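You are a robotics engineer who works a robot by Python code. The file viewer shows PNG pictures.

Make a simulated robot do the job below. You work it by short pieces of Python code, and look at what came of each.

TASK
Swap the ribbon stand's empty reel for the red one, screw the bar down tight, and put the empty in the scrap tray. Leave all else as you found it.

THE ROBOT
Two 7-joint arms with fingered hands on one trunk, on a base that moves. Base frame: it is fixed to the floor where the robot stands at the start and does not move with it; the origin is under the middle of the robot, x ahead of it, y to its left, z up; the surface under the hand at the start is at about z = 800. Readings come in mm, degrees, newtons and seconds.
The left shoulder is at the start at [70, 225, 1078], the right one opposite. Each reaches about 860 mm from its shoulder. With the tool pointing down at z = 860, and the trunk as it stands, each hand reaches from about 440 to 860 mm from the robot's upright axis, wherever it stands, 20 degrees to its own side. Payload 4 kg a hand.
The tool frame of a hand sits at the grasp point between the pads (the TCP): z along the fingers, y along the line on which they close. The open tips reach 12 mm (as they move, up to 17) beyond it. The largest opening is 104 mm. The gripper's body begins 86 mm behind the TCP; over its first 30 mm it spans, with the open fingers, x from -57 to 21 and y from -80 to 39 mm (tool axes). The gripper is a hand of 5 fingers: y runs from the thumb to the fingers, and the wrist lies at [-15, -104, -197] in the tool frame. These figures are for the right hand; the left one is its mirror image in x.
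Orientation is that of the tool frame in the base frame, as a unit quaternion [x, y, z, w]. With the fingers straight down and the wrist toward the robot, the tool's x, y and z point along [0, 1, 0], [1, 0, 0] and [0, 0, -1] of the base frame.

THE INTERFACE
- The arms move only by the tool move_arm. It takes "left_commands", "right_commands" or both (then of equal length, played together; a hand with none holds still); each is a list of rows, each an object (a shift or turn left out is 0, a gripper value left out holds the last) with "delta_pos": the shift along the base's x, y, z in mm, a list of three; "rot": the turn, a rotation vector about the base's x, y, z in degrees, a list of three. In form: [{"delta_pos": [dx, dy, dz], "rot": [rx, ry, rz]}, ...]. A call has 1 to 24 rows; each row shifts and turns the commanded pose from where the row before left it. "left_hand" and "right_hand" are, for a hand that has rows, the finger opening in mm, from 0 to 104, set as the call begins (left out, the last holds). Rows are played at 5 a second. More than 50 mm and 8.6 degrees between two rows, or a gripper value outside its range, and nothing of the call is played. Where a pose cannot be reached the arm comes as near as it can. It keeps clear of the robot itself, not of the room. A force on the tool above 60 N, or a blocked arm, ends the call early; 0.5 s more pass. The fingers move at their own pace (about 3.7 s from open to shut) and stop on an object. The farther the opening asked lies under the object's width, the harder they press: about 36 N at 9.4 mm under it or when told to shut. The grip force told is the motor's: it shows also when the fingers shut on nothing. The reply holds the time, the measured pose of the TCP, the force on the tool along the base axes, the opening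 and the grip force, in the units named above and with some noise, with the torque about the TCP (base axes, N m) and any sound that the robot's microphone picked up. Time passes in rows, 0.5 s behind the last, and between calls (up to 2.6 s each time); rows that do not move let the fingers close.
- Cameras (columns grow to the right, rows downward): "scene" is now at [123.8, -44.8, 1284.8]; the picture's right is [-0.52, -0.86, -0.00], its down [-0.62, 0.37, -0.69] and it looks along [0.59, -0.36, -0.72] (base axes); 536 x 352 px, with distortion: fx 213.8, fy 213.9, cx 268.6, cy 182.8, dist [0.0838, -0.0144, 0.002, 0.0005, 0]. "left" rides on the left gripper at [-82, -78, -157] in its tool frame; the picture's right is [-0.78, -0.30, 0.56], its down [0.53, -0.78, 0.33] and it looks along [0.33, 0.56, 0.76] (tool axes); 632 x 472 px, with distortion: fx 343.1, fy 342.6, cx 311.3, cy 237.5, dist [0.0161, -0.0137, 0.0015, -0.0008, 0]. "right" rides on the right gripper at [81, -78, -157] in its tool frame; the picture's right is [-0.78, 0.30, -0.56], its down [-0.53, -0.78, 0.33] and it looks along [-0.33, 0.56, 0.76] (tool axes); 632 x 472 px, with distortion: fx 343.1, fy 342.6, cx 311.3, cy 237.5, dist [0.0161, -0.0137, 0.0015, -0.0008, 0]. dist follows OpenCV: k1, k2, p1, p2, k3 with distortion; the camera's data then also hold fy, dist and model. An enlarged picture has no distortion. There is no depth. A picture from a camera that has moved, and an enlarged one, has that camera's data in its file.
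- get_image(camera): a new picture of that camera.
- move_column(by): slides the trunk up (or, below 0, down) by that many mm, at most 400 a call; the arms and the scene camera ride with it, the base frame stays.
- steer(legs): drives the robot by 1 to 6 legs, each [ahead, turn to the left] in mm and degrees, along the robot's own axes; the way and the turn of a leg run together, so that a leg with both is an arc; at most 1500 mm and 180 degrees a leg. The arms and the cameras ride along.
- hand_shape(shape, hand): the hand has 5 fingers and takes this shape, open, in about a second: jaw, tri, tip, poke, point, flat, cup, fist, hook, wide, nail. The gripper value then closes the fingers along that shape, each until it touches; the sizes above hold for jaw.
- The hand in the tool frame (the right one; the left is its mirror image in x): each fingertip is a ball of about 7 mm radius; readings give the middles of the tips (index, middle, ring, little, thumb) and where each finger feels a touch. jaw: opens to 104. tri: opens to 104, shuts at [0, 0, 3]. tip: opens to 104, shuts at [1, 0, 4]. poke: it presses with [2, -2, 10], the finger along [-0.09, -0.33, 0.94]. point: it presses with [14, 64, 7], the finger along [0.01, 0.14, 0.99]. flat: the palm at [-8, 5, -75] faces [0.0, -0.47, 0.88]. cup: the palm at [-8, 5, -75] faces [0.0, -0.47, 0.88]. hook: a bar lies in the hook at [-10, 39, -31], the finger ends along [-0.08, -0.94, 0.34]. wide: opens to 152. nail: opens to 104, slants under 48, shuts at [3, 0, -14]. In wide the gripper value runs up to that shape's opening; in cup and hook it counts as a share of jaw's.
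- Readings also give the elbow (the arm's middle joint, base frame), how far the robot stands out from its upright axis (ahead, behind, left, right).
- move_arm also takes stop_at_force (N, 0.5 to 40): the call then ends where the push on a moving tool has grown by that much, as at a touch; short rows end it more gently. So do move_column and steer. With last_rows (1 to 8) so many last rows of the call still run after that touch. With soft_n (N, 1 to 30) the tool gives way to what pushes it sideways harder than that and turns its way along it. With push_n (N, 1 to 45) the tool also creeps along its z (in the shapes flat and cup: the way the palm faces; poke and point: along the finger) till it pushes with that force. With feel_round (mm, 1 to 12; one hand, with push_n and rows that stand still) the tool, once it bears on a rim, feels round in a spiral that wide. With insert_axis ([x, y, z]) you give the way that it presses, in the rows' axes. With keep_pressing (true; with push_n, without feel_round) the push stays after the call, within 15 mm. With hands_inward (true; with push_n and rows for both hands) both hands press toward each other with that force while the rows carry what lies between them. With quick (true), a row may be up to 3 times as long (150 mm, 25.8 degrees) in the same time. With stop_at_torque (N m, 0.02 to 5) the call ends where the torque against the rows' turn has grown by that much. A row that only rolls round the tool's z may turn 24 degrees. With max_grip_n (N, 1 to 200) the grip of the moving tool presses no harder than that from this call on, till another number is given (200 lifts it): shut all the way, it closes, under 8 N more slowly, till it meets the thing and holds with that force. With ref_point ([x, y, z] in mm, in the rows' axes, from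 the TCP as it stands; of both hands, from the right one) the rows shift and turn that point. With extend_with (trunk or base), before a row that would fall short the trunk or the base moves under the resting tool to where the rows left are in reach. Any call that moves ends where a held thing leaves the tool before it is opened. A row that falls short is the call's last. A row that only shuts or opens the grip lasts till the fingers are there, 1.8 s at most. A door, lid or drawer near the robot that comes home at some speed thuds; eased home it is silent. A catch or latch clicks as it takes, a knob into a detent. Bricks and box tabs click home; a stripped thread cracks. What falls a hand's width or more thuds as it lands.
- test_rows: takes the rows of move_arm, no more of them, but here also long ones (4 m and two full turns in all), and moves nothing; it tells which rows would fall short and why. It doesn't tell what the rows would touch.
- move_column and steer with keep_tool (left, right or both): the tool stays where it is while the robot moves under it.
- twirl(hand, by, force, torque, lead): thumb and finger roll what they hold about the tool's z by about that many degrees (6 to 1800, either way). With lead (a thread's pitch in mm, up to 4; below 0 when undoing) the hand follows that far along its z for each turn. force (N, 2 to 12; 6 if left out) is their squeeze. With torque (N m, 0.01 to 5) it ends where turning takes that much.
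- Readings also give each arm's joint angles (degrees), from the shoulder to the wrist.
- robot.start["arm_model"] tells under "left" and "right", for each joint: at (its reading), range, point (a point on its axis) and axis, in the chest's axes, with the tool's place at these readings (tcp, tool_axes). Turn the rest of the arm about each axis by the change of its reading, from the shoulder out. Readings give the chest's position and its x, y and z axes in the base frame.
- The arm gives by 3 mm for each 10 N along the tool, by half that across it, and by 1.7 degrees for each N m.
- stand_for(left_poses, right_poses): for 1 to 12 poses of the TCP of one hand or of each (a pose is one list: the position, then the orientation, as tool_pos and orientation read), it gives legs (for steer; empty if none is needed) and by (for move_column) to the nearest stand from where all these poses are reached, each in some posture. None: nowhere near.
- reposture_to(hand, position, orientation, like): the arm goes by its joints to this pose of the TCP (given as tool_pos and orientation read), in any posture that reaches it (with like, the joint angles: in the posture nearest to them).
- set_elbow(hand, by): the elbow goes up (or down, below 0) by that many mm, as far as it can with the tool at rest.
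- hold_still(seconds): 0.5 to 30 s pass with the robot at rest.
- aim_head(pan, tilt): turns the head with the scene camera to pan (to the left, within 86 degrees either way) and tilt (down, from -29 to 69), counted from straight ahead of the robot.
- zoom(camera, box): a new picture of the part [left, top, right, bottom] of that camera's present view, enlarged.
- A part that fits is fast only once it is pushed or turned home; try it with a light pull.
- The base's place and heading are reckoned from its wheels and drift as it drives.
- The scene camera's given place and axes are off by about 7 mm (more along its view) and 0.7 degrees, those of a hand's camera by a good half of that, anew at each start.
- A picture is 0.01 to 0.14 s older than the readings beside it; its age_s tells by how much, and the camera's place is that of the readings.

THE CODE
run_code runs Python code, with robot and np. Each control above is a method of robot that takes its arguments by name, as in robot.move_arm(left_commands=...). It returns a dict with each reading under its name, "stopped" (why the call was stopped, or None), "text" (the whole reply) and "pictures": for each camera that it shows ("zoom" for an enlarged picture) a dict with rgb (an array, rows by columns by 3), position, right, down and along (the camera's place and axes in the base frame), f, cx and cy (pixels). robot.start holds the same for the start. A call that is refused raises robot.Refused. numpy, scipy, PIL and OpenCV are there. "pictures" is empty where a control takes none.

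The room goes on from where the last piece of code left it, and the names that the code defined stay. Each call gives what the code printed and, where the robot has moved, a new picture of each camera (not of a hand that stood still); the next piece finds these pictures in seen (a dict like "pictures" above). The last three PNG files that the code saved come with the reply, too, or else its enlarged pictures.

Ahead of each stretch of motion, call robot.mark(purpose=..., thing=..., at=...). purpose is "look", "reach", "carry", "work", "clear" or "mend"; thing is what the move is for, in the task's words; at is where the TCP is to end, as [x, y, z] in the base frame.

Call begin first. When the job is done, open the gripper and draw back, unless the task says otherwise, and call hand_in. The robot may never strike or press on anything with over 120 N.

Request:
begin()

```text
The code runs in /workdir/runs/start0.
clock: 0.0
left_tool_pos: [609.6, 37.0, 1086.2]
left_orientation: [0.707, 0.707, 0.0, -0.001]
left_ft_force: [-0.3, 0.4, -0.3]
left_moment: [0.01, -0.01, 0.0]
left_gripper_width: 103.5
left_gripper_force: 0.0
left_shape: jaw
left_fingertips: [[-6.5, 57.8, 2.1], [11.0, 59.2, 3.9], [27.9, 59.8, 0.3], [42.8, 56.9, -19.0], [0.3, -59.5, 1.6]]
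left_joint angles: [83.7, 4.3, -39.2, 81.4, 33.5, -115.2, 42.5]
left_elbow: [399.9, 236.4, 1056.8]
right_tool_pos: [418.2, -466.2, 1070.0]
right_orientation: [0.707, 0.707, 0.0, 0.0]
right_ft_force: [0.0, 0.6, 0.4]
right_moment: [-0.01, 0.0, -0.02]
right_gripper_width: 103.7
right_gripper_force: 0.1
right_shape: jaw
right_fingertips: [[6.2, 57.6, 3.2], [-10.1, 59.3, 4.3], [-28.1, 59.1, 0.4], [-43.1, 57.6, -18.4], [0.5, -59.7, 2.1]]
right_joint angles: [35.4, 110.8, -14.3, 109.7, 105.4, -68.7, 14.5]
right_elbow: [21.0, -535.2, 1180.4]
trunk travel left (down, up): [-573.0, 367.0]
robot x, y, heading: [-0.2, 0.2, 0.1]
stands out: [686.0, 270.0, 309.0, 606.0]
chest position: [0.5, -1.6, 1078.0]
chest axes: [[1.0, 0.0, -0.0002], [0.0, 1.0, 0.0002], [0.0002, -0.0002, 1.0]]
head pan, tilt: [-31.2, 46.1]
at 0 s; pictures: scene, right, left
```

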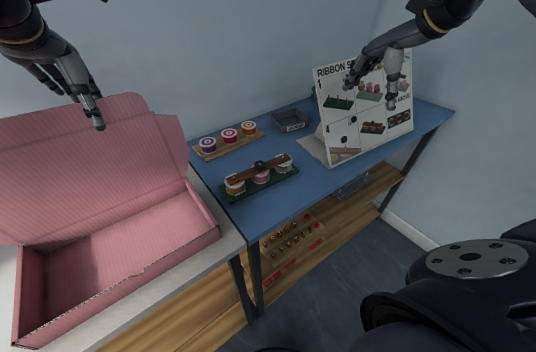

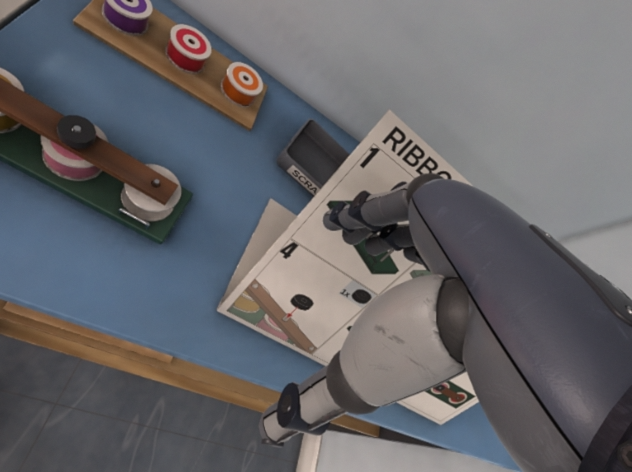

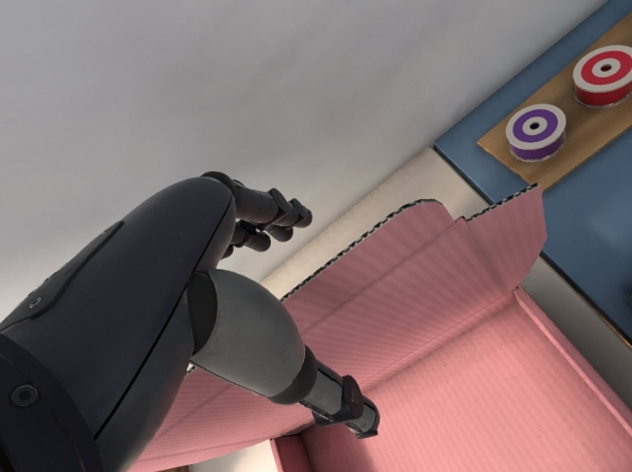

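```python
from PIL import Image
import cv2
def save(p,name,scale=1):
    im=Image.fromarray(np.asarray(p['rgb']).astype(np.uint8))
    if scale!=1: im=im.resize((int(im.width*scale),int(im.height*scale)),Image.LANCZOS)
    im.save(name)
def zm(cam,box,name=None):
    r=robot.zoom(camera=cam,box=box)
    p=r['pictures']['zoom']
    if name: save(p,name)
    return p
z1=zm('scene',[305,45,425,175],'a.png')
z2=zm('scene',[210,140,310,210],'b.png')
z3=zm('scene',[185,100,315,170],'c.png')
print({k:v for k,v in z1.items() if k!='rgb'}, z1['rgb'].shape)
print(robot.start.keys())
print(robot.start['arm_model'])
```

```text
{'position': array([ 123.8,  -44.8, 1284.8]), 'right': array([-5.173e-01, -8.558e-01, -1.000e-04]), 'down': array([-0.6169,  0.373 , -0.693 ]), 'along': array([ 0.5931, -0.3585, -0.7209]), 'f': 595.1, 'cx': 9.2, 'cy': 372.4, 'age_s': 0.089} (351, 536, 3)
dict_keys(['stopped', 'text', 'clock', 'left_tool_pos', 'left_orientation', 'left_ft_force', 'left_moment', 'left_gripper_width', 'left_gripper_force', 'left_shape', 'left_fingertips', 'left_joint angles', 'left_elbow', 'right_tool_pos', 'right_orientation', 'right_ft_force', 'right_moment', 'right_gripper_width', 'right_gripper_force', 'right_shape', 'right_fingertips', 'right_joint angles', 'right_elbow', 'trunk travel left (down, up)', 'robot x, y, heading', 'stands out', 'chest position', 'chest axes', 'head pan, tilt', 'pictures', 'arm_model'])
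{'left': {'at': [83.71, 4.3, -39.15, 81.44, 33.48, -115.17, 42.5], 'range': [[-66.0, 170.0], [-23.0, 147.0], [-147.0, 147.0], [2.0, 144.0], [-164.0, 164.0], [-115.0, 115.0], [-172.0, 172.0]], 'point': [[69.8, 155.2, 0.0], [69.8, 225.2, 0.0], [168.0, 232.6, -10.8], [399.6, 237.3, -20.6], [446.3, 180.0, 48.4], [504.9, 51.2, 204.6], [538.0, 51.2, 160.7]], 'axis': [[0.0, -1.0, 0.0002], [0.1093, 0.0002, 0.994], [-0.9912, -0.0749, 0.109], [-0.0113, -0.7734, -0.6338], [-0.2779, 0.6113, -0.741], [-0.5393, -0.7376, -0.4063], [-0.6013, -0.0005, 0.799]], 'slides': [False, False, False, False, False, False, False], 'tcp': [609.2, 36.3, 7.3], 'tool_axes': [[-0.0007, 1.0, 0.0], [1.0, 0.0007, -0.0007], [-0.0007, 0.0, -1.0]]}, 'right': {'at': [35.37, 110.85, -14.28, 109.71, 105.44, -68.73, 14.46], 'range': [[-66.0, 170.0], [-23.0, 147.0], [-147.0, 147.0], [2.0, 144.0], [-164.0, 164.0], [-115.0, 115.0], [-172.0, 172.0]], 'point': [[69.8, -154.8, 0.1], [69.8, -224.8, 0.1], [49.4, -317.3, 28.9], [20.3, -534.9, 103.4], [115.8, -530.1, 136.5], [313.7, -481.0, 189.9], [346.8, -481.0, 146.0]], 'axis': [[0.0, -1.0, 0.0002], [-0.8153, -0.0001, -0.579], [-0.2061, -0.9345, 0.2903], [-0.3233, 0.345, 0.8812], [0.939, 0.2326, 0.2534], [0.1993, -0.9684, 0.1501], [0.6019, 0.0001, -0.7986]], 'slides': [False, False, False, False, False, False, False], 'tcp': [418.2, -466.0, -7.3], 'tool_axes': [[0.0, 1.0, 0.0002], [1.0, 0.0, 0.0001], [0.0001, 0.0002, -1.0]]}}
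at 0 s; pictures: a.png, b.png, c.png
```

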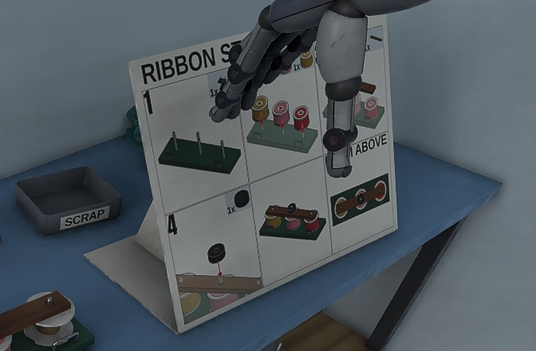

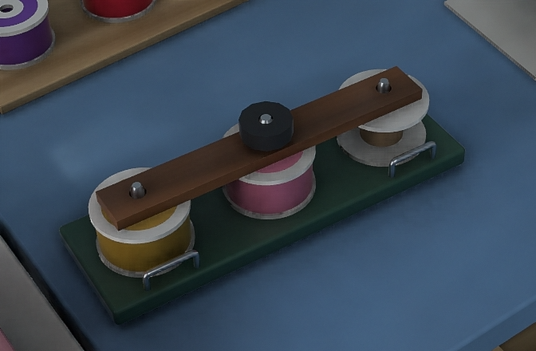

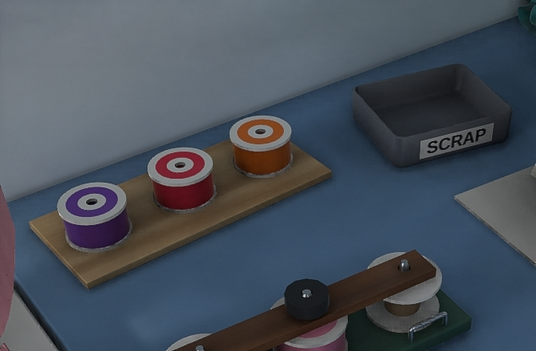

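```python
z4=zm('right',[0,60,210,250],'a.png')
z5=zm('right',[90,0,290,140],'b.png')
z6=zm('right',[210,100,480,430],'c.png')
for z in (z2,z3,z4,z5): print({k:v for k,v in z.items() if k!='rgb'}, z['rgb'].shape)
```

```text
{'position': array([ 123.8,  -44.8, 1284.8]), 'right': array([-5.173e-01, -8.558e-01, -1.000e-04]), 'down': array([-0.6169,  0.373 , -0.693 ]), 'along': array([ 0.5931, -0.3585, -0.7209]), 'f': 1074.5, 'cx': 310.7, 'cy': 214.3, 'age_s': 0.089} (351, 536, 3)
{'position': array([ 123.8,  -44.8, 1284.8]), 'right': array([-5.173e-01, -8.558e-01, -1.000e-04]), 'down': array([-0.6169,  0.373 , -0.693 ]), 'along': array([ 0.5931, -0.3585, -0.7209]), 'f': 889.7, 'cx': 343.7, 'cy': 372.2, 'age_s': 0.089} (351, 536, 3)
{'position': array([ 340. , -386.2, 1227.8]), 'right': array([ 0.2966, -0.7764,  0.556 ]), 'down': array([-0.7773, -0.5345, -0.3318]), 'along': array([ 0.5548, -0.3338, -0.7621]), 'f': 850.6, 'cx': 808.3, 'cy': 441.5, 'age_s': 0.108} (472, 632, 3)
{'position': array([ 340. , -386.2, 1227.8]), 'right': array([ 0.2966, -0.7764,  0.556 ]), 'down': array([-0.7773, -0.5345, -0.3318]), 'along': array([ 0.5548, -0.3338, -0.7621]), 'f': 1087.3, 'cx': 698.7, 'cy': 767.2, 'age_s': 0.108} (472, 632, 3)
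at 0 s; pictures: a.png, b.png, c.png
```

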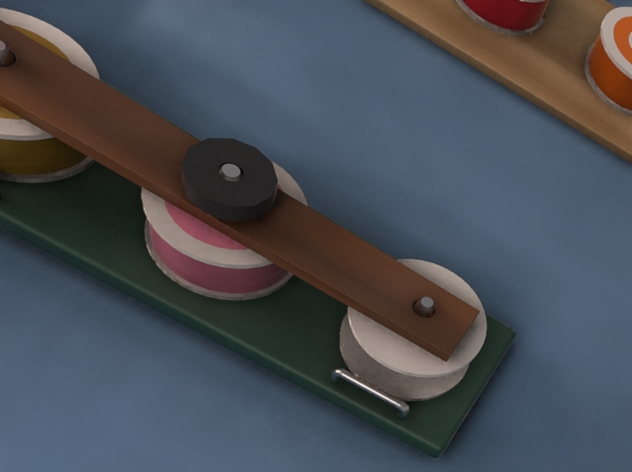

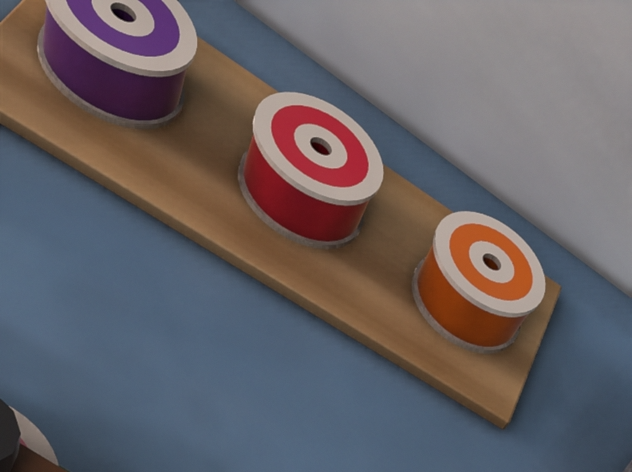

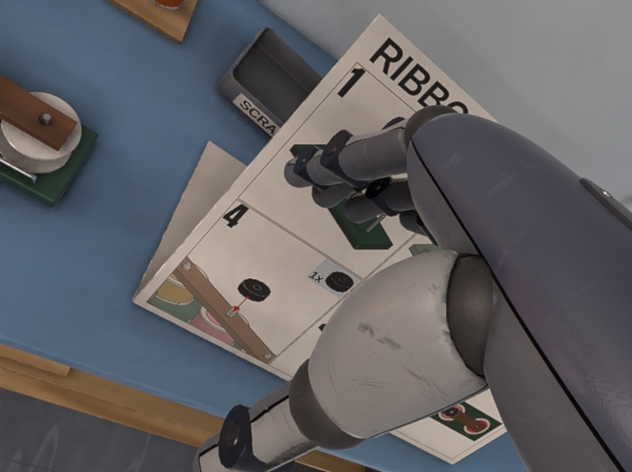

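```python
np.set_printoptions(precision=1,suppress=True,linewidth=160)
def ray(p,uv):
    u,v=uv
    if 'dist' in p and p['dist'] is not None:
        K=np.array([[p['f'],0,p['cx']],[0,p.get('fy',p['f']),p['cy']],[0,0,1.]])
        x,y=cv2.undistortPoints(np.array([[[u,v]]],float),K,np.array(p['dist'],float))[0,0]
    else:
        x=(u-p['cx'])/p['f']; y=(v-p['cy'])/p['f']
    d=x*np.array(p['right'])+y*np.array(p['down'])+np.array(p['along'])
    return np.array(p['position'],float),d/np.linalg.norm(d)
def tri(*obs):
    A=np.zeros((3,3));b=np.zeros(3);rs=[]
    for p,uv in obs:
        o,d=ray(p,uv);M=np.eye(3)-np.outer(d,d);A+=M;b+=M@o;rs.append((o,M))
    X=np.linalg.solve(A,b)
    return X,np.array([np.linalg.norm(M@(X-o)) for o,M in rs])
def onz(p,uv,z):
    o,d=ray(p,uv);return o+d*(z-o[2])/d[2]
def proj(p,X):
    X=np.atleast_2d(np.array(X,float))-np.array(p['position'])
    c=np.stack([X@np.array(p['right']),X@np.array(p['down']),X@np.array(p['along'])],1)
    if 'dist' in p and p['dist'] is not None:
        K=np.array([[p['f'],0,p['cx']],[0,p.get('fy',p['f']),p['cy']],[0,0,1.]])
        return cv2.projectPoints(c,np.zeros(3),np.zeros(3),K,np.array(p['dist'],float))[0][:,0]
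    return np.stack([c[:,0]/c[:,2]*p['f']+p['cx'],c[:,1]/c[:,2]*p['f']+p['cy']],1)
S0=robot.start['pictures']
print({k:v for k,v in S0['left'].items() if k!='rgb'})
for n,a,b in [('pinL',(138,186),(0,47)),('pinM',(266,117),(231,171)),('pinR',(384,82),(427,303)),
  ('bar RF',(423,91),(447,354)),('bar RB',(397,66),(479,313)),('base RF top',(466,151),(438,450))]:
    print(n,*tri((z2,a),(z4,b)))
for n,a,b in [('red',(180,164),(321,146)),('orange',(261,131),(491,262)),('purple',(92,201),(123,12)),('board RF top',(332,171),(507,422))]:
    print(n,*tri((z3,a),(z5,b)))
print('red',*tri((z3,(180,164)),(z5,(321,146)),(S0['left'],(606,68))))
print('purple',*tri((z3,(92,201)),(z5,(123,12)),(S0['left'],(535,126))))
z7=zm('left',[470,20,632,190],'a.png')
z8=zm('scene',[240,148,300,190],'b.png')
z9=zm('scene',[170,90,350,250],'c.png')
```

```text
{'position': array([ 531.2,  -46. , 1242.4]), 'right': array([-0.3, -0.8, -0.6]), 'down': array([-0.8,  0.5, -0.3]), 'along': array([ 0.6,  0.3, -0.8]), 'f': 343.1, 'cx': 311.3, 'cy': 237.5, 'fy': 342.6, 'dist': array([ 0., -0.,  0., -0.,  0.]), 'model': 'radial', 'age_s': 0.095}
pinL [ 538.  -181.4  867.8] [2.5 2.5]
pinM [ 540.5 -264.8  878.6] [2.2 2.2]
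pinR [ 544.1 -349.2  866.6] [2.6 2.6]
bar RF [ 529.9 -368.2  861.8] [3.2 3.2]
bar RB [ 557.4 -368.5  862. ] [2.4 2.4]
base RF top [ 505.7 -388.1  820.9] [3.2 3.2]
red [ 775.7 -269.1  851.2] [3.3 3.3]
orange [ 786.2 -354.3  852.3] [3.7 3.7]
purple [ 762.8 -183.8  851.2] [3.2 3.2]
board RF top [ 740.5 -402.   818.9] [4. 4.]
red [ 782.9 -268.4  846. ] [4.9 3.1 2.3]
purple [ 769.5 -182.1  846.6] [5.  2.9 2.4]
at 0 s; pictures: a.png, b.png, c.png
```

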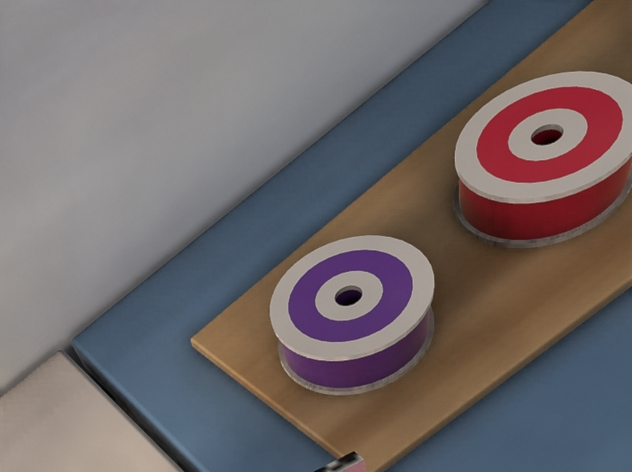

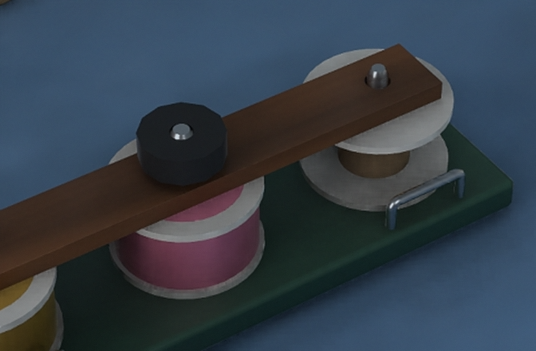

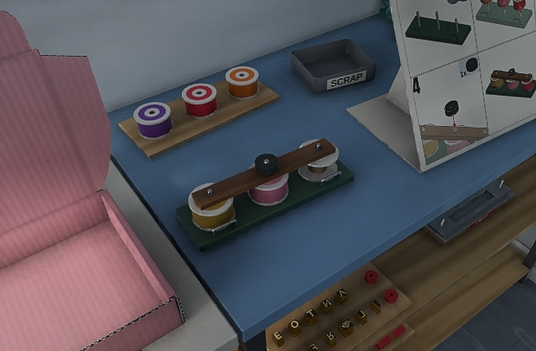

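```python
z10=zm('scene',[100,70,260,260],'a.png')
z11=zm('scene',[260,90,350,175],'b.png')
z12=zm('right',[260,100,400,220],'c.png')
print('card TL',*tri((z1,(129,62)),(z6,(379,15))))
print('card BL',*tri((z1,(179,334)),(z6,(132,299))))
print('card foot back L',*tri((z1,(83,254)),(z6,(208,142))))
print('card BR',*tri((z1,(398,229)),(z6,(471,451))))
print('red LR',*tri((z7,(546,134)),(z5,(321,146))))
print('purple LR',*tri((z7,(348,295)),(z5,(123,12))))
```

```text
card TL [ 612.9 -480.6 1070.8] [2.7 2.7]
card BL [ 470.4 -486.5  806.8] [3.7 3.7]
card foot back L [ 654.7 -481.1  812.9] [2.6 2.6]
card BR [  535.1 -1057.9   724.1] [5.4 5.4]
red LR [ 784.4 -266.2  847.4] [0.5 0.5]
purple LR [ 771.4 -179.8  847.7] [0.1 0.1]
at 0 s; pictures: a.png, b.png, c.png
```

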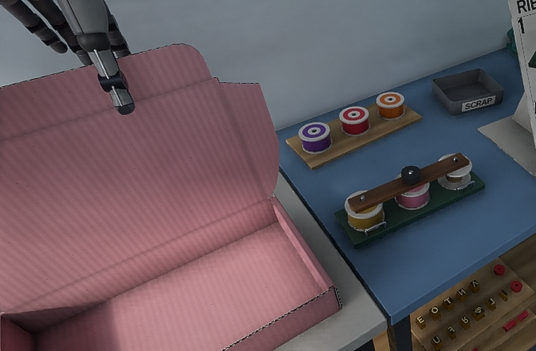

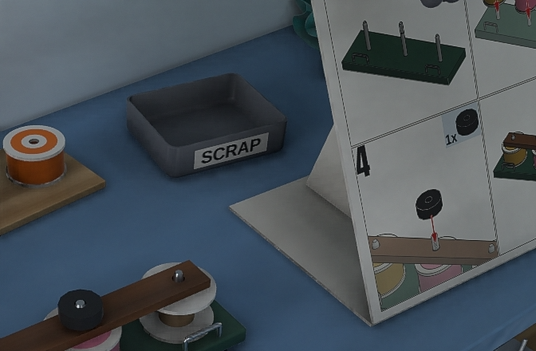

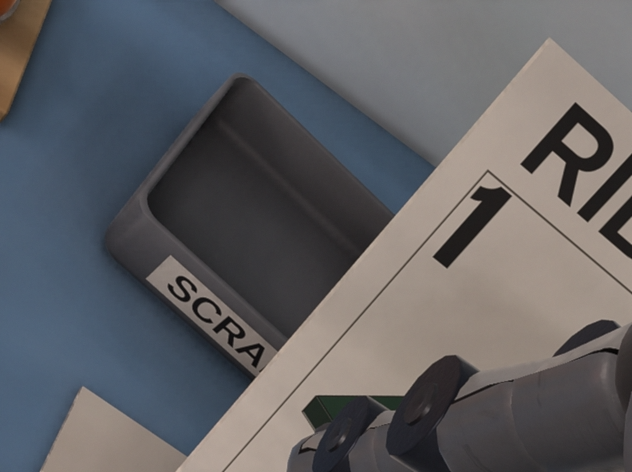

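```python
from scipy.spatial.transform import Rotation as Rot
from scipy.optimize import least_squares
def corr(p,c):
    # c: 3 shift (camera axes, mm), 3 rot (deg, camera axes)
    R=np.stack([p['right'],p['down'],p['along']],1).astype(float)
    q=dict(p); q['position']=np.array(p['position'])+R@c[:3]
    R2=R@Rot.from_rotvec(np.radians(c[3:])).as_matrix()
    q['right'],q['down'],q['along']=R2[:,0],R2[:,1],R2[:,2]
    return q
F={
'pinL':[('scene',z2,(138,186)),('right',z4,(0,47))],
'pinM':[('scene',z8,(181,130)),('right',z4,(231,171))],
'pinR':[('scene',z8,(378,68)),('right',z4,(427,303))],
'barRF':[('scene',z8,(442,81)),('right',z4,(449,355))],
'barRB':[('scene',z8,(400,44)),('right',z4,(479,313))],
'red':[('scene',z3,(180,164)),('right',z5,(321,146)),('left',z7,(546,134))],
'purple':[('scene',z3,(92,201)),('right',z5,(123,12)),('left',z7,(348,295))],
'orange':[('scene',z3,(261,131)),('right',z5,(491,262))],
'boardRF':[('scene',z3,(332,171)),('right',z5,(507,422))],
'boardLB':[('scene',z3,(29,222)),('left',z7,(191,340))],
'cardTL':[('scene',z1,(129,62)),('right',z12,(549,39))],
'cardBL':[('scene',z1,(179,334)),('right',z6,(132,299))],
'cardFoot':[('scene',z11,(229,206)),('right',z12,(82,386))],
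'tableLB':[('scene',z3,(7,204)),('left',z7,(73,343))],
'flapTop':[('scene',z10,(260,84)),('left',S0['left'],(540,184))],
'flapIn':[('scene',z10,(219,82)),('left',S0['left'],(466,220))],
'boxCorner':[('scene',z10,(274,198)),('left',S0['left'],(518,287))],
}
def bundle(F):
    names=list(F); cams=['scene','right','left']
    X0=[tri(*[(p,uv) for c,p,uv in F[n]])[0] for n in names]
    sig={'scene':np.array([4,4,7,.45,.45,.45]),'right':np.array([2.2,2.2,4,.25,.25,.25]),'left':np.array([2.2,2.2,4,.25,.25,.25])}
    def res(x):
        C={c:x[6*i:6*i+6] for i,c in enumerate(cams)}
        r=[C[c]/sig[c] for c in cams]
        for j,n in enumerate(names):
            X=x[18+3*j:21+3*j]
            for c,p,uv in F[n]:
                q=corr(p,C[c]); o,d=ray(q,uv); e=(X-o)-d*((X-o)@d)
                dist=np.linalg.norm(X-o)
                r.append(e/(0.25+dist/p['f']*0.9))
        return np.concatenate(r)
    s=least_squares(res,np.concatenate([np.zeros(18)]+X0))
    C={c:s.x[6*i:6*i+6] for i,c in enumerate(cams)}
    P={n:s.x[18+3*j:21+3*j] for j,n in enumerate(names)}
    cov=np.linalg.inv(s.jac.T@s.jac); sd=np.sqrt(np.diag(cov))
    SD={n:sd[18+3*j:21+3*j] for j,n in enumerate(names)}
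    return C,P,SD,s.cost
C,P,SD,cost=bundle(F)
with np.printoptions(precision=2): print(C,cost)
for n in P: print(n,P[n],SD[n])
sc=lambda p:corr(p,C['scene']); rc=lambda p:corr(p,C['right']); lc=lambda p:corr(p,C['left'])
print('tray LB top',*tri((sc(z11),(127,99)),(rc(z12),(240,74))))
print('tray LF top',*tri((sc(z11),(168,149)),(rc(z12),(143,200))))
```

```text
{'scene': array([ 10.05,  -5.04, -11.8 ,  -0.05,  -1.44,  -0.51]), 'right': array([-1.65, -2.16, -7.62,  0.34, -0.24, -0.14]), 'left': array([ 1.85, -0.19, 10.78,  0.64,  0.53,  0.5 ])} 174.08864217115524
pinL [ 534.4 -174.4  878. ] [3.1 2.2 5. ]
pinM [ 537.3 -257.3  888.7] [3.  2.2 4.8]
pinR [ 540.8 -340.9  879. ] [3.1 2.5 4.9]
barRF [ 527.4 -360.4  874.2] [3.  2.6 5. ]
barRB [ 554.6 -359.8  873.1] [3.2 2.6 5. ]
red [ 774.3 -258.4  859.9] [5.  2.5 5.5]
purple [ 760.9 -174.3  861.4] [4.9 2.3 5.6]
orange [ 790.4 -343.7  857.8] [6.  2.9 6.1]
boardRF [ 743.5 -391.8  825.1] [5.6 3.2 6.5]
boardLB [ 806.1 -128.8  830.4] [6.  2.5 6.8]
cardTL [ 613.1 -472.8 1078.8] [5.  3.4 3.9]
cardBL [ 468.6 -475.9  820.8] [3.1 3.7 6.3]
cardFoot [ 656.8 -471.7  820.3] [4.7 3.8 6.5]
tableLB [ 854.6 -100.3  818.5] [7.3 2.7 7.6]
flapTop [ 620.9  -93.4 1043.1] [3.4 2.3 4.1]
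flapIn [ 616.9  -53.  1060.7] [3.4 2.3 4.1]
boxCorner [624.2 -63.3 857.3] [3.8 2.6 6. ]
tray LB top [ 828.2 -464.2  848.2] [0.1 0.1]
tray LF top [ 733.6 -453.7  844.3] [0.3 0.3]
at 0 s; pictures: none, as the robot has not moved
```

```python
F2={k:v for k,v in F.items() if k not in('flapTop','flapIn','boxCorner')}
C,P,SD,cost=bundle(F2)
with np.printoptions(precision=2): print(C,cost)
for n in P: print(n,P[n],SD[n], tri(*[(corr(p,C[c]),uv) for c,p,uv in F[n]])[1])
for n in ('flapTop','flapIn','boxCorner'): print(n,*tri(*[(corr(p,C[c]),uv) for c,p,uv in F[n]]))
print('tray LB top',*tri((sc(z11),(127,99)),(rc(z12),(240,74))))
print('tray LF top',*tri((sc(z11),(168,149)),(rc(z12),(143,200))))
z13=zm('scene',[110,80,230,190],'a.png')
z14=zm('left',[380,150,600,320],'b.png')
```

```text
{'scene': array([  6.23,  -2.88, -17.39,   0.09,  -1.27,  -0.27]), 'right': array([ -1.54,  -2.39, -11.39,   0.38,  -0.31,  -0.04]), 'left': array([ 3.66, -1.3 , 12.15,  0.44,  0.45,  0.27])} 164.73634315356483
pinL [ 533.9 -171.4  879.7] [3.1 2.3 5. ] [0.3 0.3]
pinM [ 536.8 -254.7  890.3] [3.  2.2 4.8] [0. 0.]
pinR [ 540.  -338.8  880.5] [3.1 2.5 4.9] [0.2 0.2]
barRF [ 526.6 -358.4  875.6] [3.  2.6 5. ] [0.1 0.1]
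barRB [ 553.7 -357.8  874.7] [3.2 2.6 5. ] [0.2 0.2]
red [ 773.5 -256.3  862.7] [5.  2.5 5.5] [1.3 0.9 1. ]
purple [ 759.1 -172.5  865.2] [4.9 2.4 5.6] [2.7 0.4 2.6]
orange [ 788.5 -341.9  861.3] [6.  2.9 6.1] [0.2 0.2]
boardRF [ 741.6 -389.9  828.5] [5.6 3.2 6.5] [0.1 0.1]
boardLB [ 802.5 -127.1  835.9] [6.  2.6 6.9] [5.3 5.3]
cardTL [ 611.1 -471.3 1081.9] [5.  3.4 3.9] [0.1 0.1]
cardBL [ 467.4 -474.4  821.6] [3.2 3.7 6.3] [1.4 1.4]
cardFoot [ 655.  -469.8  823.2] [4.7 3.8 6.5] [0.1 0.1]
tableLB [847.8 -98.5 826.7] [7.2 2.7 7.6] [9.2 9.2]
flapTop [ 619.4  -92.  1047.2] [0.6 0.6]
flapIn [ 615.2  -51.  1064.4] [3.4 3.4]
boxCorner [623.9 -61.2 860.1] [5.1 5.1]
tray LB top [ 824.6 -462.1  852.7] [0.1 0.1]
tray LF top [ 731.2 -451.7  847.8] [0.3 0.3]
at 0 s; pictures: a.png, b.png
```

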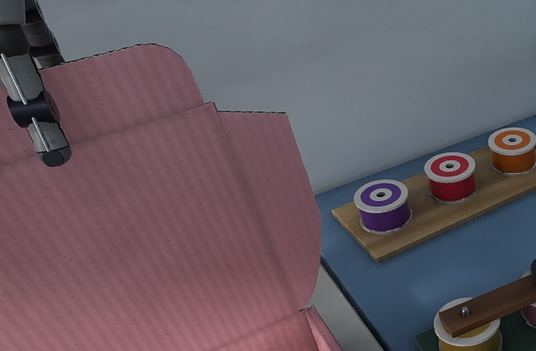

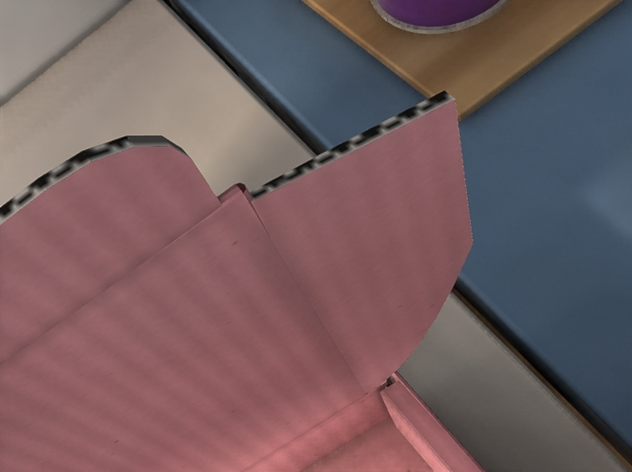

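```python
F['flapTop']=[('scene',z13,(287,113)),('left',z14,(454,97))]
F['flapIn']=[('scene',z13,(214,102)),('left',z14,(243,186))]
F['boardLF']=[('scene',z13,(379,259)),('left',z14,(451,117))]
F['boardLB']=[('scene',z13,(332,211)),('left',z7,(191,340))]
for n in F: print(n,*tri(*[(p,uv) for c,p,uv in F[n]]))
F2={k:v for k,v in F.items() if k not in('tableLB','boxCorner','boardLF')}
C,P,SD,cost=bundle(F2)
with np.printoptions(precision=2): print(C,cost)
for n in P: print(n,P[n],SD[n], tri(*[(corr(p,C[c]),uv) for c,p,uv in F[n]])[1])
```

```text
pinL [ 538.  -181.4  867.8] [2.5 2.5]
pinM [ 540.8 -264.6  877.9] [2.3 2.3]
pinR [ 543.8 -349.1  867.7] [2.3 2.3]
barRF [ 530.4 -368.8  862.5] [2.3 2.3]
barRB [ 557.3 -368.5  862. ] [2.4 2.4]
red [ 783.4 -268.5  845.9] [5.  3.1 2.3]
purple [ 770.2 -182.1  846.2] [5.2 2.9 2.6]
orange [ 786.2 -354.3  852.3] [3.7 3.7]
boardRF [ 740.5 -402.   818.9] [4. 4.]
boardLB [ 828.3 -137.5  800.3] [2.4 2.4]
cardTL [ 612.9 -480.5 1071.1] [3. 3.]
cardBL [ 470.4 -486.5  806.8] [3.7 3.7]
cardFoot [ 656.3 -482.   811.8] [3.7 3.7]
tableLB [ 866.8 -111.3  801.5] [19.7 19.7]
flapTop [ 625.3 -100.4 1030.3] [2.5 2.5]
flapIn [ 621.4  -56.8 1053.2] [2.8 2.8]
boxCorner [622.7 -67.1 849.2] [2.3 2.3]
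boardLF [ 720.8 -152.8  798.2] [4.4 4.4]
{'scene': array([-0.87,  1.58, -2.56,  0.28, -0.31, -0.11]), 'right': array([ 0.  , -0.4 ,  0.95, -0.15, -0.02,  0.06]), 'left': array([ 0.39, -0.28, -1.56, -0.04, -0.01, -0.03])} 3.0190513748015464
pinL [ 541.9 -179.4  865.1] [3.2 2.2 5.1] [0.3 0.3]
pinM [ 544.5 -263.4  875.8] [3.1 2.2 4.9] [0.1 0.1]
pinR [ 547.1 -348.4  866.3] [3.1 2.6 5.1] [0.3 0.3]
barRF [ 533.4 -368.2  861.4] [3.1 2.7 5.1] [0.2 0.2]
barRB [ 560.7 -367.8  860.6] [3.3 2.7 5.2] [0.3 0.3]
red [ 784.3 -267.6  846.9] [5.2 2.6 5.7] [0.2 0.1 0.2]
purple [ 771.6 -181.1  846.7] [5.1 2.4 5.8] [0.2 0.1 0.2]
orange [ 795.2 -354.   848.2] [6.1 3.  6.2] [0.1 0.1]
boardRF [ 747.7 -402.   815.5] [5.6 3.3 6.6] [0.3 0.3]
boardLB [ 819.9 -133.5  812.1] [6.5 2.6 7.4] [0.3 0.3]
cardTL [ 619.7 -482.3 1069.6] [5.  3.5 4. ] [0.2 0.2]
cardBL [ 472.3 -485.1  807.9] [3.2 3.8 6.4] [1.1 1.1]
cardFoot [ 660.6 -481.8  810.4] [4.7 3.9 6.6] [0.2 0.2]
flapTop [ 622.2  -97.6 1035.8] [3.2 2.2 3.9] [0.1 0.1]
flapIn [ 619.   -54.8 1057.6] [3.2 2.2 3.9] [0.1 0.1]
at 0 s; pictures: none, as the robot has not moved
```

```python
from PIL import ImageDraw
def rect(p,z,cx,cy,half,name=None,n=700,grid=10):
    s=2*half/n
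    jj,ii=np.meshgrid(np.arange(n),np.arange(n))
    X=np.stack([cx+half-ii*s,cy+half-jj*s,np.full(ii.shape,float(z))],-1).reshape(-1,3)
    uv=proj(p,X).reshape(n,n,2).astype(np.float32)
    im=cv2.remap(np.asarray(p['rgb']).astype(np.uint8),uv[...,0],uv[...,1],cv2.INTER_CUBIC)
    im=(255*(im/255.)**0.7).astype(np.uint8)
    I=Image.fromarray(im); d=ImageDraw.Draw(I,'RGBA')
    for x in np.arange(np.ceil((cx-half)/grid)*grid,cx+half,grid):
        i=(cx+half-x)/s; d.line([(0,i),(n,i)],fill=(255,255,0,70)); d.text((2,i),'%d'%x,fill=(255,255,0,255))
    for y in np.arange(np.ceil((cy-half)/grid)*grid,cy+half,grid):
        j=(cy+half-y)/s; d.line([(j,0),(j,n)],fill=(255,255,0,70)); d.text((j,2),'%d'%y,fill=(255,255,0,255))
    if name: I.save(name)
    return I
print('tray LB top',*tri((sc(z11),(127,99)),(rc(z12),(240,74))))
print('tray LF top',*tri((sc(z11),(168,149)),(rc(z12),(143,200))))
for uv in [(127,99),(168,149),(286,119),(238,73)]: print('tray',onz(sc(z11),uv,835))
for uv in [(243,340),(536,170)]: print('table front',onz(sc(z9),uv,805))
for uv in [(59,229),(116,314),(466,151)]: print('stand base',onz(sc(z2),uv,818))
print('box front top',onz(sc(z10),(334,288),850))
print('lid top',*tri((sc(z13),(152,44)),(lc(z14),(130,139))))
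rect(rc(z4),874,545,-300,90,'a.png')
rect(rc(z4),851,545,-320,70,'b.png')
rect(sc(S0['scene']),805,600,-300,350,'c.png',grid=50)
```

```text
tray LB top [ 829.3 -474.9  840.8] [0.2 0.2]
tray LF top [ 736.9 -464.   835.2] [0. 0.]
tray [ 838.2 -480.5  835. ]
tray [ 737.2 -464.3  835. ]
tray [ 723.4 -593.7  835. ]
tray [ 824.9 -609.8  835. ]
table front [ 367.1 -132.1  805. ]
table front [ 388.7 -640.4  805. ]
stand base [ 579.2 -138.9  818. ]
stand base [ 501.5 -141.8  818. ]
stand base [ 509.3 -389.1  818. ]
box front top [424.9 -84.  850. ]
lid top [ 614.8  -38.8 1103.1] [4.4 4.4]
at 0 s; pictures: a.png, b.png, c.png
```

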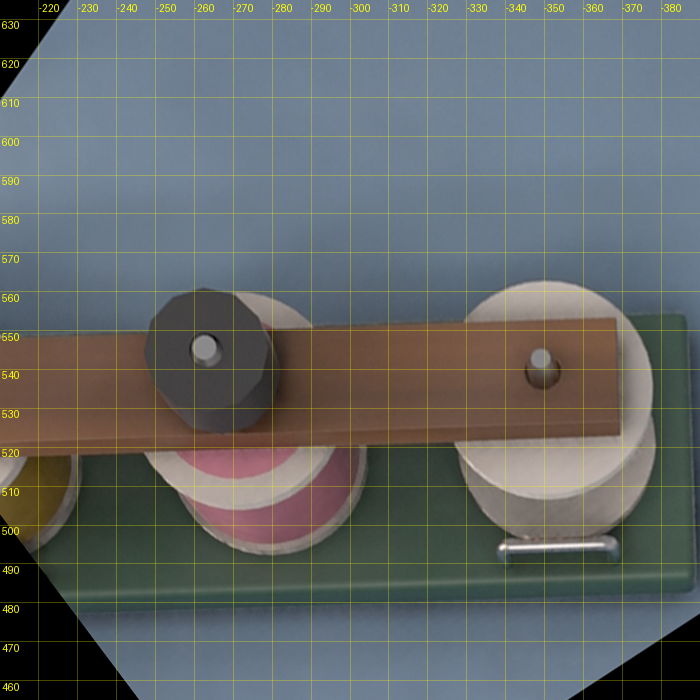

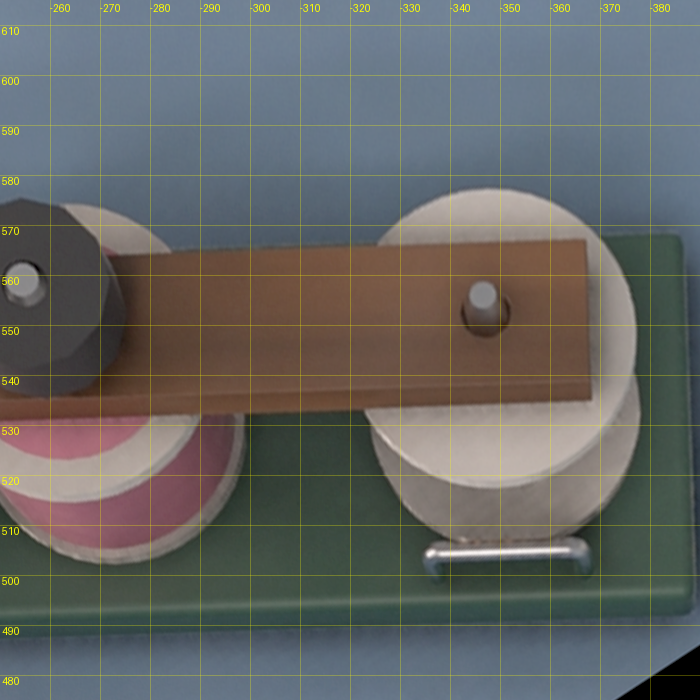

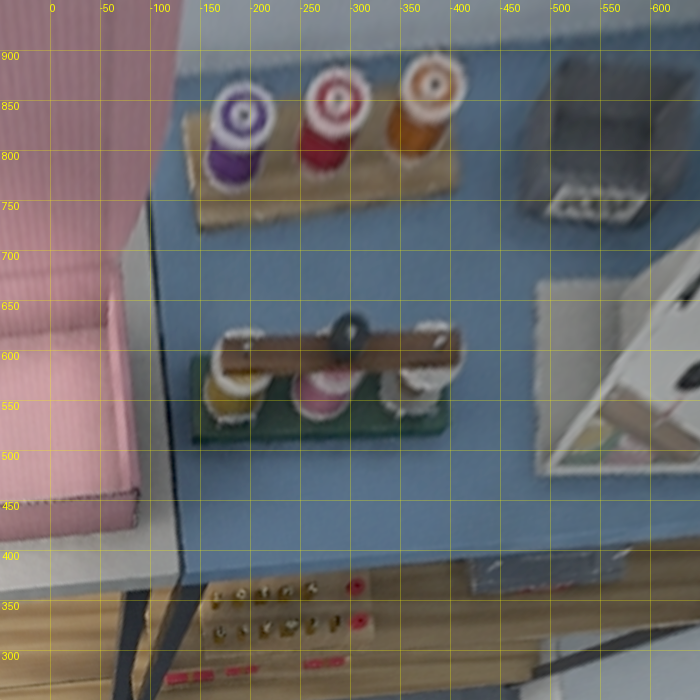

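```python
z15=zm('left',[160,170,480,400],'a.png')
z16=zm('scene',[0,70,170,170],'b.png')
z17=zm('scene',[170,230,400,352]); 
im=(255*(np.asarray(z17['rgb'])/255.)**0.55).astype(np.uint8); Image.fromarray(im).save('c.png')
```

```text
at 0 s; pictures: a.png, b.png, c.png
```

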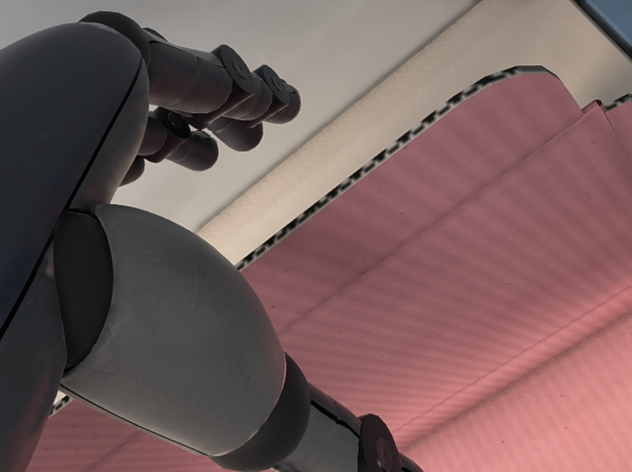

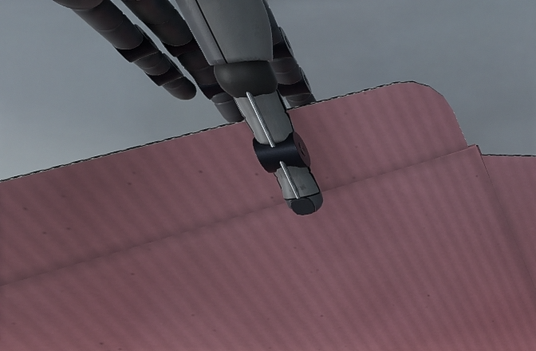

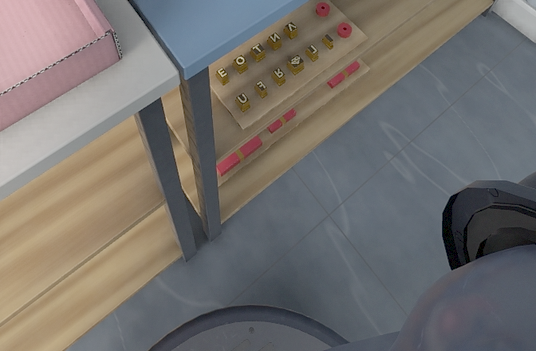

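```python
def plane(p,a,b):
    o,d1=ray(p,a);_,d2=ray(p,b);n=np.cross(d1,d2);return o,n/np.linalg.norm(n)
o,n=plane(sc(z16),(0,180),(390,84))
for uv in [(240,266),(470,90),(55,407)]:
    o2,d=ray(lc(z15),uv);t=((o-o2)@n)/(d@n);print('lid edge',o2+t*d)
for z in (150,250,350,1100):
    print(z,[onz(sc(z17),uv,z)[:2] for uv in [(150,350),(190,321),(250,305),(310,318),(348,342)]])
print('legs on floor',[onz(sc(z17),uv,0)[:2] for uv in [(186,261),(211,240)]])
def Rz(a): return Rot.from_euler('z',a,degrees=True)
R0=Rot.from_matrix(np.array([[0,1,0],[1,0,0],[0,0,-1.]]).T)
def pose(p,yaw): return list(map(float,p))+list((Rz(yaw)*R0).as_quat())
def T(r): print(r['text'])
T(robot.stand_for(right_poses=[pose((544,-263,868),0),pose((547,-348,845),0),pose((784,-268,835),0)]))
T(robot.stand_for(right_poses=[pose((544,-263,868),0),pose((547,-348,845),0),pose((784,-268,835),0),pose((775,-520,843),-60)]))
T(robot.stand_for(right_poses=[pose((547,-348,845),0),pose((784,-268,835),0),pose((775,-520,843),-60)],left_poses=[pose((544,-263,868),-45)]))
```

```text
lid edge [ 610.    43.4 1103.2]
lid edge [ 616.6  -31.4 1103.7]
lid edge [ 603.4  120.3 1102.7]
150 [array([276.7,  31.5]), array([276.8, -46.2]), array([ 241.7, -150. ]), array([ 170.9, -231.6]), array([ 110.2, -267.9])]
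250 [array([263.1,  25. ]), array([263.2, -45.8]), array([ 231.1, -140.5]), array([ 166.6, -214.9]), array([ 111.3, -248.1])]
350 [array([249.4,  18.5]), array([249.5, -45.5]), array([ 220.6, -131.1]), array([ 162.3, -198.3]), array([ 112.3, -228.2])]
1100 [array([147.1, -30.4]), array([147.1, -43.1]), array([141.4, -60.1]), array([129.8, -73.4]), array([119.9, -79.4])]
legs on floor [array([393.4, -87.2]), array([ 400.4, -152.8])]
legs: [[75.0, 0.0], [0.0, 15.0]]
by: 0.0
legs: [[0.0, -63.4], [167.7, 0.0], [0.0, 78.4]]
by: 0.0
legs: [[0.0, -63.4], [167.7, 0.0], [0.0, 78.4]]
by: 0.0
at 0 s; pictures: scene
```

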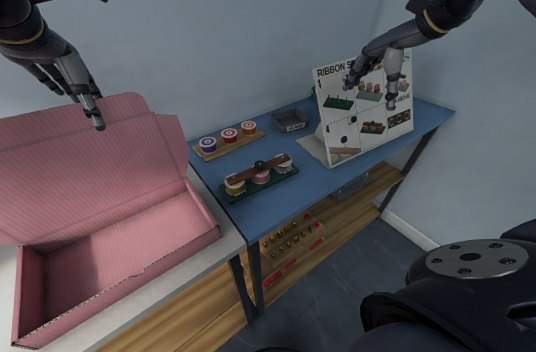

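```python
AM=robot.start['arm_model']
def fk(hand,q):
    m=AM[hand];R=np.eye(3);t=np.zeros(3);pts=[]
    for i in range(7):
        p=np.array(m['point'][i]);a=np.array(m['axis'][i]);a=a/np.linalg.norm(a)
        pts.append(R@p+t)
        Ri=Rot.from_rotvec(a*np.radians(q[i]-m['at'][i])).as_matrix()
        t=R@(p-Ri@p)+t;R=R@Ri
    return R@np.array(m['tcp'])+t,R@np.array(m['tool_axes']).T,np.array(pts)
def ik(hand,p,Rt,q0,base=(0,0,0,1078),w=0.02):
    Rb=Rz(base[2]).as_matrix();o=np.array([base[0],base[1],base[3]],float)
    pl=Rb.T@(np.array(p)-o);Rl=Rb.T@Rt.as_matrix()
    lo,hi=np.array(AM[hand]['range']).T
    def res(q):
        a,b,_=fk(hand,q)
        return np.concatenate([a-pl,200*Rot.from_matrix(b@Rl.T).as_rotvec(),w*(q-q0)])
    s=least_squares(res,np.clip(q0,lo+.1,hi-.1),bounds=(lo,hi))
    a,b,pts=fk(hand,s.x)
    return s.x,np.linalg.norm(s.fun[:6]),pts@Rb.T+o
qR=np.array(robot.start['right_joint angles']);qL=np.array(robot.start['left_joint angles'])
for z in (150,200,250,300): print('shelf edge',z,onz(sc(z17),(222,222),z),onz(sc(z17),(490,12),z),onz(sc(z17),(66,350),z))
for base in [(0,0,0,1078),(75,0,0,1078),(75,5,15,1078),(75,-60,0,1078)]:
    print(base)
    for n,p,y in [('nut',(544,-263,868),0),('empty',(547,-348,845),-30),('red',(784,-268,835),0),('tray',(775,-520,843),-60),('tray75',(775,-520,843),-75)]:
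        q,e,pts=ik('right',p,Rz(y)*R0,np.array([60,20,-20,60,30,-90,14.]),base)
        print(' R',n,q,round(e,1),'elbow',pts[3],'wrist',pts[5])
    for n,p,y in [('nut',(544,-263,868),-45),('bar',(543,-221,858),0)]:
        q,e,pts=ik('left',p,Rz(y)*R0,qL,base)
        print(' L',n,q,round(e,1),'elbow',pts[3],'wrist',pts[5])
T(robot.test_rows(right_commands=[{'delta_pos':[126,203,-100]},{'delta_pos':[0,0,-100]},{'delta_pos':[240,0,0]},{'delta_pos':[0,0,-35]}]))
```

```text
shelf edge 150 [ 384.  -174.1  150. ] [  451.6 -1041.3   150. ] [351.  155.7 150. ]
shelf edge 200 [ 372.5 -168.3  200. ] [ 437.1 -997.3  200. ] [340.9 147.  200. ]
shelf edge 250 [ 360.9 -162.5  250. ] [ 422.6 -953.3  250. ] [330.8 138.3 250. ]
shelf edge 300 [ 349.4 -156.7  300. ] [ 408.  -909.3  300. ] [320.7 129.5 300. ]
(0, 0, 0, 1078)
 R nut [  33.7   31.   -12.3  115.9   30.2 -103.    23.5] 0.0 elbow [ 244.3 -391.   851.8] wrist [ 439.5 -278.  1065.2]
 R empty [  29.5   30.2   -6.8  112.3   12.7 -106.9   37.3] 0.0 elbow [ 228.3 -389.   838.9] wrist [ 449.  -308.7 1042.2]
 R red [ 67.7  14.  -24.1  40.6  25.6 -67.3   4.6] 0.0 elbow [ 374.9 -296.8  973.1] wrist [ 679.5 -283.  1032.2]
 R tray [ 82.7  20.4 -31.1   7.2   5.2 -58.6  51.4] 24.4 elbow [ 382.4 -330.  1055.2] wrist [ 676.1 -428.5 1033.8]
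 R tray75 [ 82.6  18.8 -30.7   7.2  -1.1 -64.5  67.3] 36.8 elbow [ 385.1 -321.4 1054.7] wrist [ 681.4 -412.  1032.7]
 L nut [ 66.5 -22.1 -56.6  59.2  33.9 -75.9  20.6] 0.0 elbow [349.   85.6 968.9] wrist [ 480.7 -178.6 1065.2]
 L bar [ 67.7 -23.  -65.5  62.6  19.1 -95.4  68.1] 0.0 elbow [347.5  79.4 973.4] wrist [ 438.6 -206.  1055.2]
(75, 0, 0, 1078)
 R nut [  23.9   31.6   -5.   131.5   31.4 -110.3   25.5] 0.0 elbow [ 277.1 -396.3  828.4] wrist [ 439.5 -278.  1065.2]
 R empty [  18.6   28.7    2.2  127.9   11.9 -113.8   34.4] 0.0 elbow [ 256.2 -383.8  810.6] wrist [ 449.1 -308.7 1042.2]
 R red [ 52.7  21.9 -21.9  72.5  26.1 -81.   12.7] 0.0 elbow [ 401.8 -341.2  905.9] wrist [ 679.5 -283.  1032.2]
 R tray [ 64.1  30.7 -21.8  46.    5.5 -82.7  50.2] 0.0 elbow [ 411.6 -386.8  969.2] wrist [ 709.8 -437.  1040.2]
 R tray75 [ 70.4  27.2 -27.   35.1   1.5 -85.7  64.6] 0.0 elbow [ 431.2 -367.4  995. ] wrist [ 733.5 -423.  1040.2]
 L nut [ 62.4 -19.  -63.   77.2  32.  -84.2  32.4] 0.0 elbow [420.6 101.1 944.3] wrist [ 480.7 -178.6 1065.2]
 L bar [  61.3  -22.5  -67.7   78.1   15.1 -107.2   73.4] 0.0 elbow [409.7  81.6 941.8] wrist [ 438.6 -206.  1055.2]
(75, 5, 15, 1078)
 R nut [   5.1   32.2   26.7  140.7   34.6 -115.    18.9] 0.0 elbow [ 288.9 -360.5  806.5] wrist [ 439.5 -278.  1065.2]
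 R empty [   0.4   29.9   32.4  136.3   16.  -115.    28.8] 0.0 elbow [ 263.9 -356.9  797.5] wrist [ 449.  -308.7 1042.2]
 R red [ 36.1  38.8  -3.8  87.8  29.8 -86.2  14.2] 0.0 elbow [ 416.2 -349.2  881.3] wrist [ 679.5 -283.  1032.2]
 R tray [ 42.9  49.8  -1.5  63.5   9.4 -89.1  48.6] 0.0 elbow [ 420.4 -395.7  935.4] wrist [ 709.8 -437.  1040.2]
 R tray75 [ 49.5  48.1  -7.8  57.2   3.8 -94.4  62. ] 0.0 elbow [ 439.4 -382.6  948.8] wrist [ 733.5 -423.  1040.2]
 L nut [ 84.7 -23.  -90.   73.4  59.4 -54.7  44.2] 35.8 elbow [ 407.   174.4 1050.6] wrist [ 472.9 -129.  1052.1]
 L bar [ 82.8 -23.  -90.   80.4  45.3 -80.4  89.3] 47.9 elbow [ 405.9  174.1 1040.8] wrist [ 435.1 -134.9 1047.5]
(75, -60, 0, 1078)
 R nut [  29.3   27.   -17.   132.5   25.4 -113.9   33.1] 0.0 elbow [ 306.7 -429.7  828.9] wrist [ 439.5 -278.  1065.2]
 R empty [  27.    39.8  -19.5  130.    20.7 -115.    58.6] 0.0 elbow [ 278.7 -490.9  857. ] wrist [ 449.  -308.7 1042.2]
 R red [ 53.5  16.8 -25.4  73.6  22.  -82.6  18.4] 0.0 elbow [ 411.4 -372.   903.2] wrist [ 679.5 -283.  1032.2]
 R tray [ 60.7  27.  -21.6  54.9   2.7 -89.9  54.7] 0.0 elbow [ 413.1 -428.3  948.8] wrist [ 709.8 -437.  1040.2]
 R tray75 [ 66.   23.9 -25.5  45.4  -1.3 -93.9  68.4] 0.0 elbow [ 431.  -410.5  970.6] wrist [ 733.5 -423.  1040.2]
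 L nut [ 59.9  -9.5 -61.5  90.1  34.  -88.4  32.2] 0.0 elbow [428.8  93.3 924.5] wrist [ 480.7 -178.6 1065.2]
 L bar [  58.5  -13.1  -66.1   91.9   15.6 -111.8   71.9] 0.0 elbow [419.7  72.6 919.3] wrist [ 438.6 -206.  1055.2]
every row is in reach
right fingertips at the last pose, as now bent (base frame): [[842.0, -257.0, 833.0], [843.0, -274.0, 832.0], [843.0, -291.0, 836.0], [841.0, -306.0, 855.0], [725.0, -263.0, 834.0]]
at 0 s; pictures: scene
```

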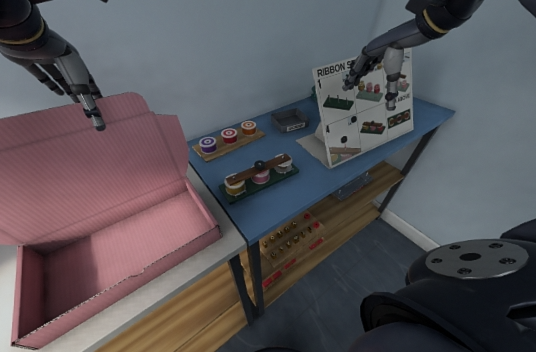

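```python
pL=np.array(robot.start['left_tool_pos']);pR=np.array(robot.start['right_tool_pos'])
def tr(hand,p0,wps,off):
    rows=[];p=p0.copy();y=0
    for w,yy in wps:
        w=np.array(w,float)-off
        rows.append({'delta_pos':list(w-p),'rot':[0,0,yy-y]});p=w;y=yy
    r=robot.test_rows(**{hand+'_commands':rows});print(hand,off,r['text'].split('\n')[:-1])
    return r
for off in [np.array([70,0,60.]),np.array([70,0,90.]),np.array([55,0,70.])]:
    tr('left',pL,[((480,-20,1130),0),((520,-263,980),2),((544,-263,858),2),((544,-263,900),2),((450,-170,950),2)],off)
    r=tr('right',pR,[((544,-263,980),0),((544,-263,870),0),((547,-348,900),0),((547,-348,845),0),((560,-340,900),0),((720,-380,920),-45),((775,-520,900),-65),((775,-520,843),-65)],off)
print(r.keys())
for base in [(70,0,0,1148)]:
    for n,p,y in [('bar',(544,-263,858),2),('park',(450,-170,950),2)]:
        q,e,pts=ik('left',p,Rz(y)*R0,qL,base)
        print(' L',n,q,round(e,1),'elbow',pts[3],'wrist',pts[5])
    for n,p,y in [('nut',(544,-263,868),0),('empty',(547,-348,845),0),('red',(784,-268,835),0),('mid',(720,-380,920),-45),('tray',(775,-520,843),-65)]:
        q,e,pts=ik('right',p,Rz(y)*R0,qR,base)
        print(' R',n,q,round(e,1),'elbow',pts[3],'wrist',pts[5])
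```

```text
left [70.  0. 60.] ["left hand would fall short: row 2, 3, 4 (row 2: the arm would meet the robot's body; short by 36.0 mm and 0.0 degrees; another posture of the arm reaches the last pose; with extend_with the robot looks for a place from which the rows are in reach)"]
right [70.  0. 60.] ['every row is in reach']
left [70.  0. 90.] ["left hand would fall short: row 2, 3, 4, 5 (row 2: the arm would meet the robot's body; short by 36.0 mm and 0.0 degrees; another posture of the arm reaches the last pose; with extend_with the robot looks for a place from which the rows are in reach)"]
right [70.  0. 90.] ['every row is in reach']
left [55.  0. 70.] ["left hand would fall short: row 2, 3, 4 (row 2: the arm would meet the robot's body; short by 35.0 mm and 0.0 degrees; another posture of the arm reaches the last pose; with extend_with the robot looks for a place from which the rows are in reach)"]
right [55.  0. 70.] ['every row is in reach']
dict_keys(['stopped', 'text', 'every row is in reach', 'right fingertips at the last pose, as now bent (base frame)', 'pictures'])
 L bar [ 72.5 -23.  -89.9  67.5  35.4 -89.   92.3] 12.9 elbow [ 422.2   77.7 1059.4] wrist [ 438.7 -232.3 1054.5]
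 L park [  78.1  -13.8  -82.7  101.7   43.8 -115.   103.6] 0.0 elbow [ 449.4  127.3 1085.7] wrist [ 345.2 -158.6 1147.3]
 R nut [ 30.1  61.2 -37.8 128.3  38.8 -78.7  52.2] 0.0 elbow [ 238.5 -508.1 1009.2] wrist [ 439.5 -278.  1065.2]
 R empty [ 17.9  74.  -30.1 121.2  45.7 -60.3  45.3] 0.0 elbow [ 187.2 -539.2 1057.6] wrist [ 442.5 -363.  1042.2]
 R red [ 58.7  33.2 -52.5  67.3  42.9 -62.3  26.9] 0.0 elbow [ 389.5 -392.1 1010.4] wrist [ 679.5 -283.  1032.2]
 R mid [ 61.3  44.2 -49.6  83.2  31.6 -93.   67.6] 0.0 elbow [ 362.7 -444.1 1041. ] wrist [ 635.5 -316.7 1117.2]
 R tray [ 70.4  34.2 -59.1  34.7  30.9 -71.3  68.3] 0.0 elbow [ 409.5 -395.9 1062.9] wrist [ 717.2 -431.6 1040.2]
at 0 s; pictures: scene
```

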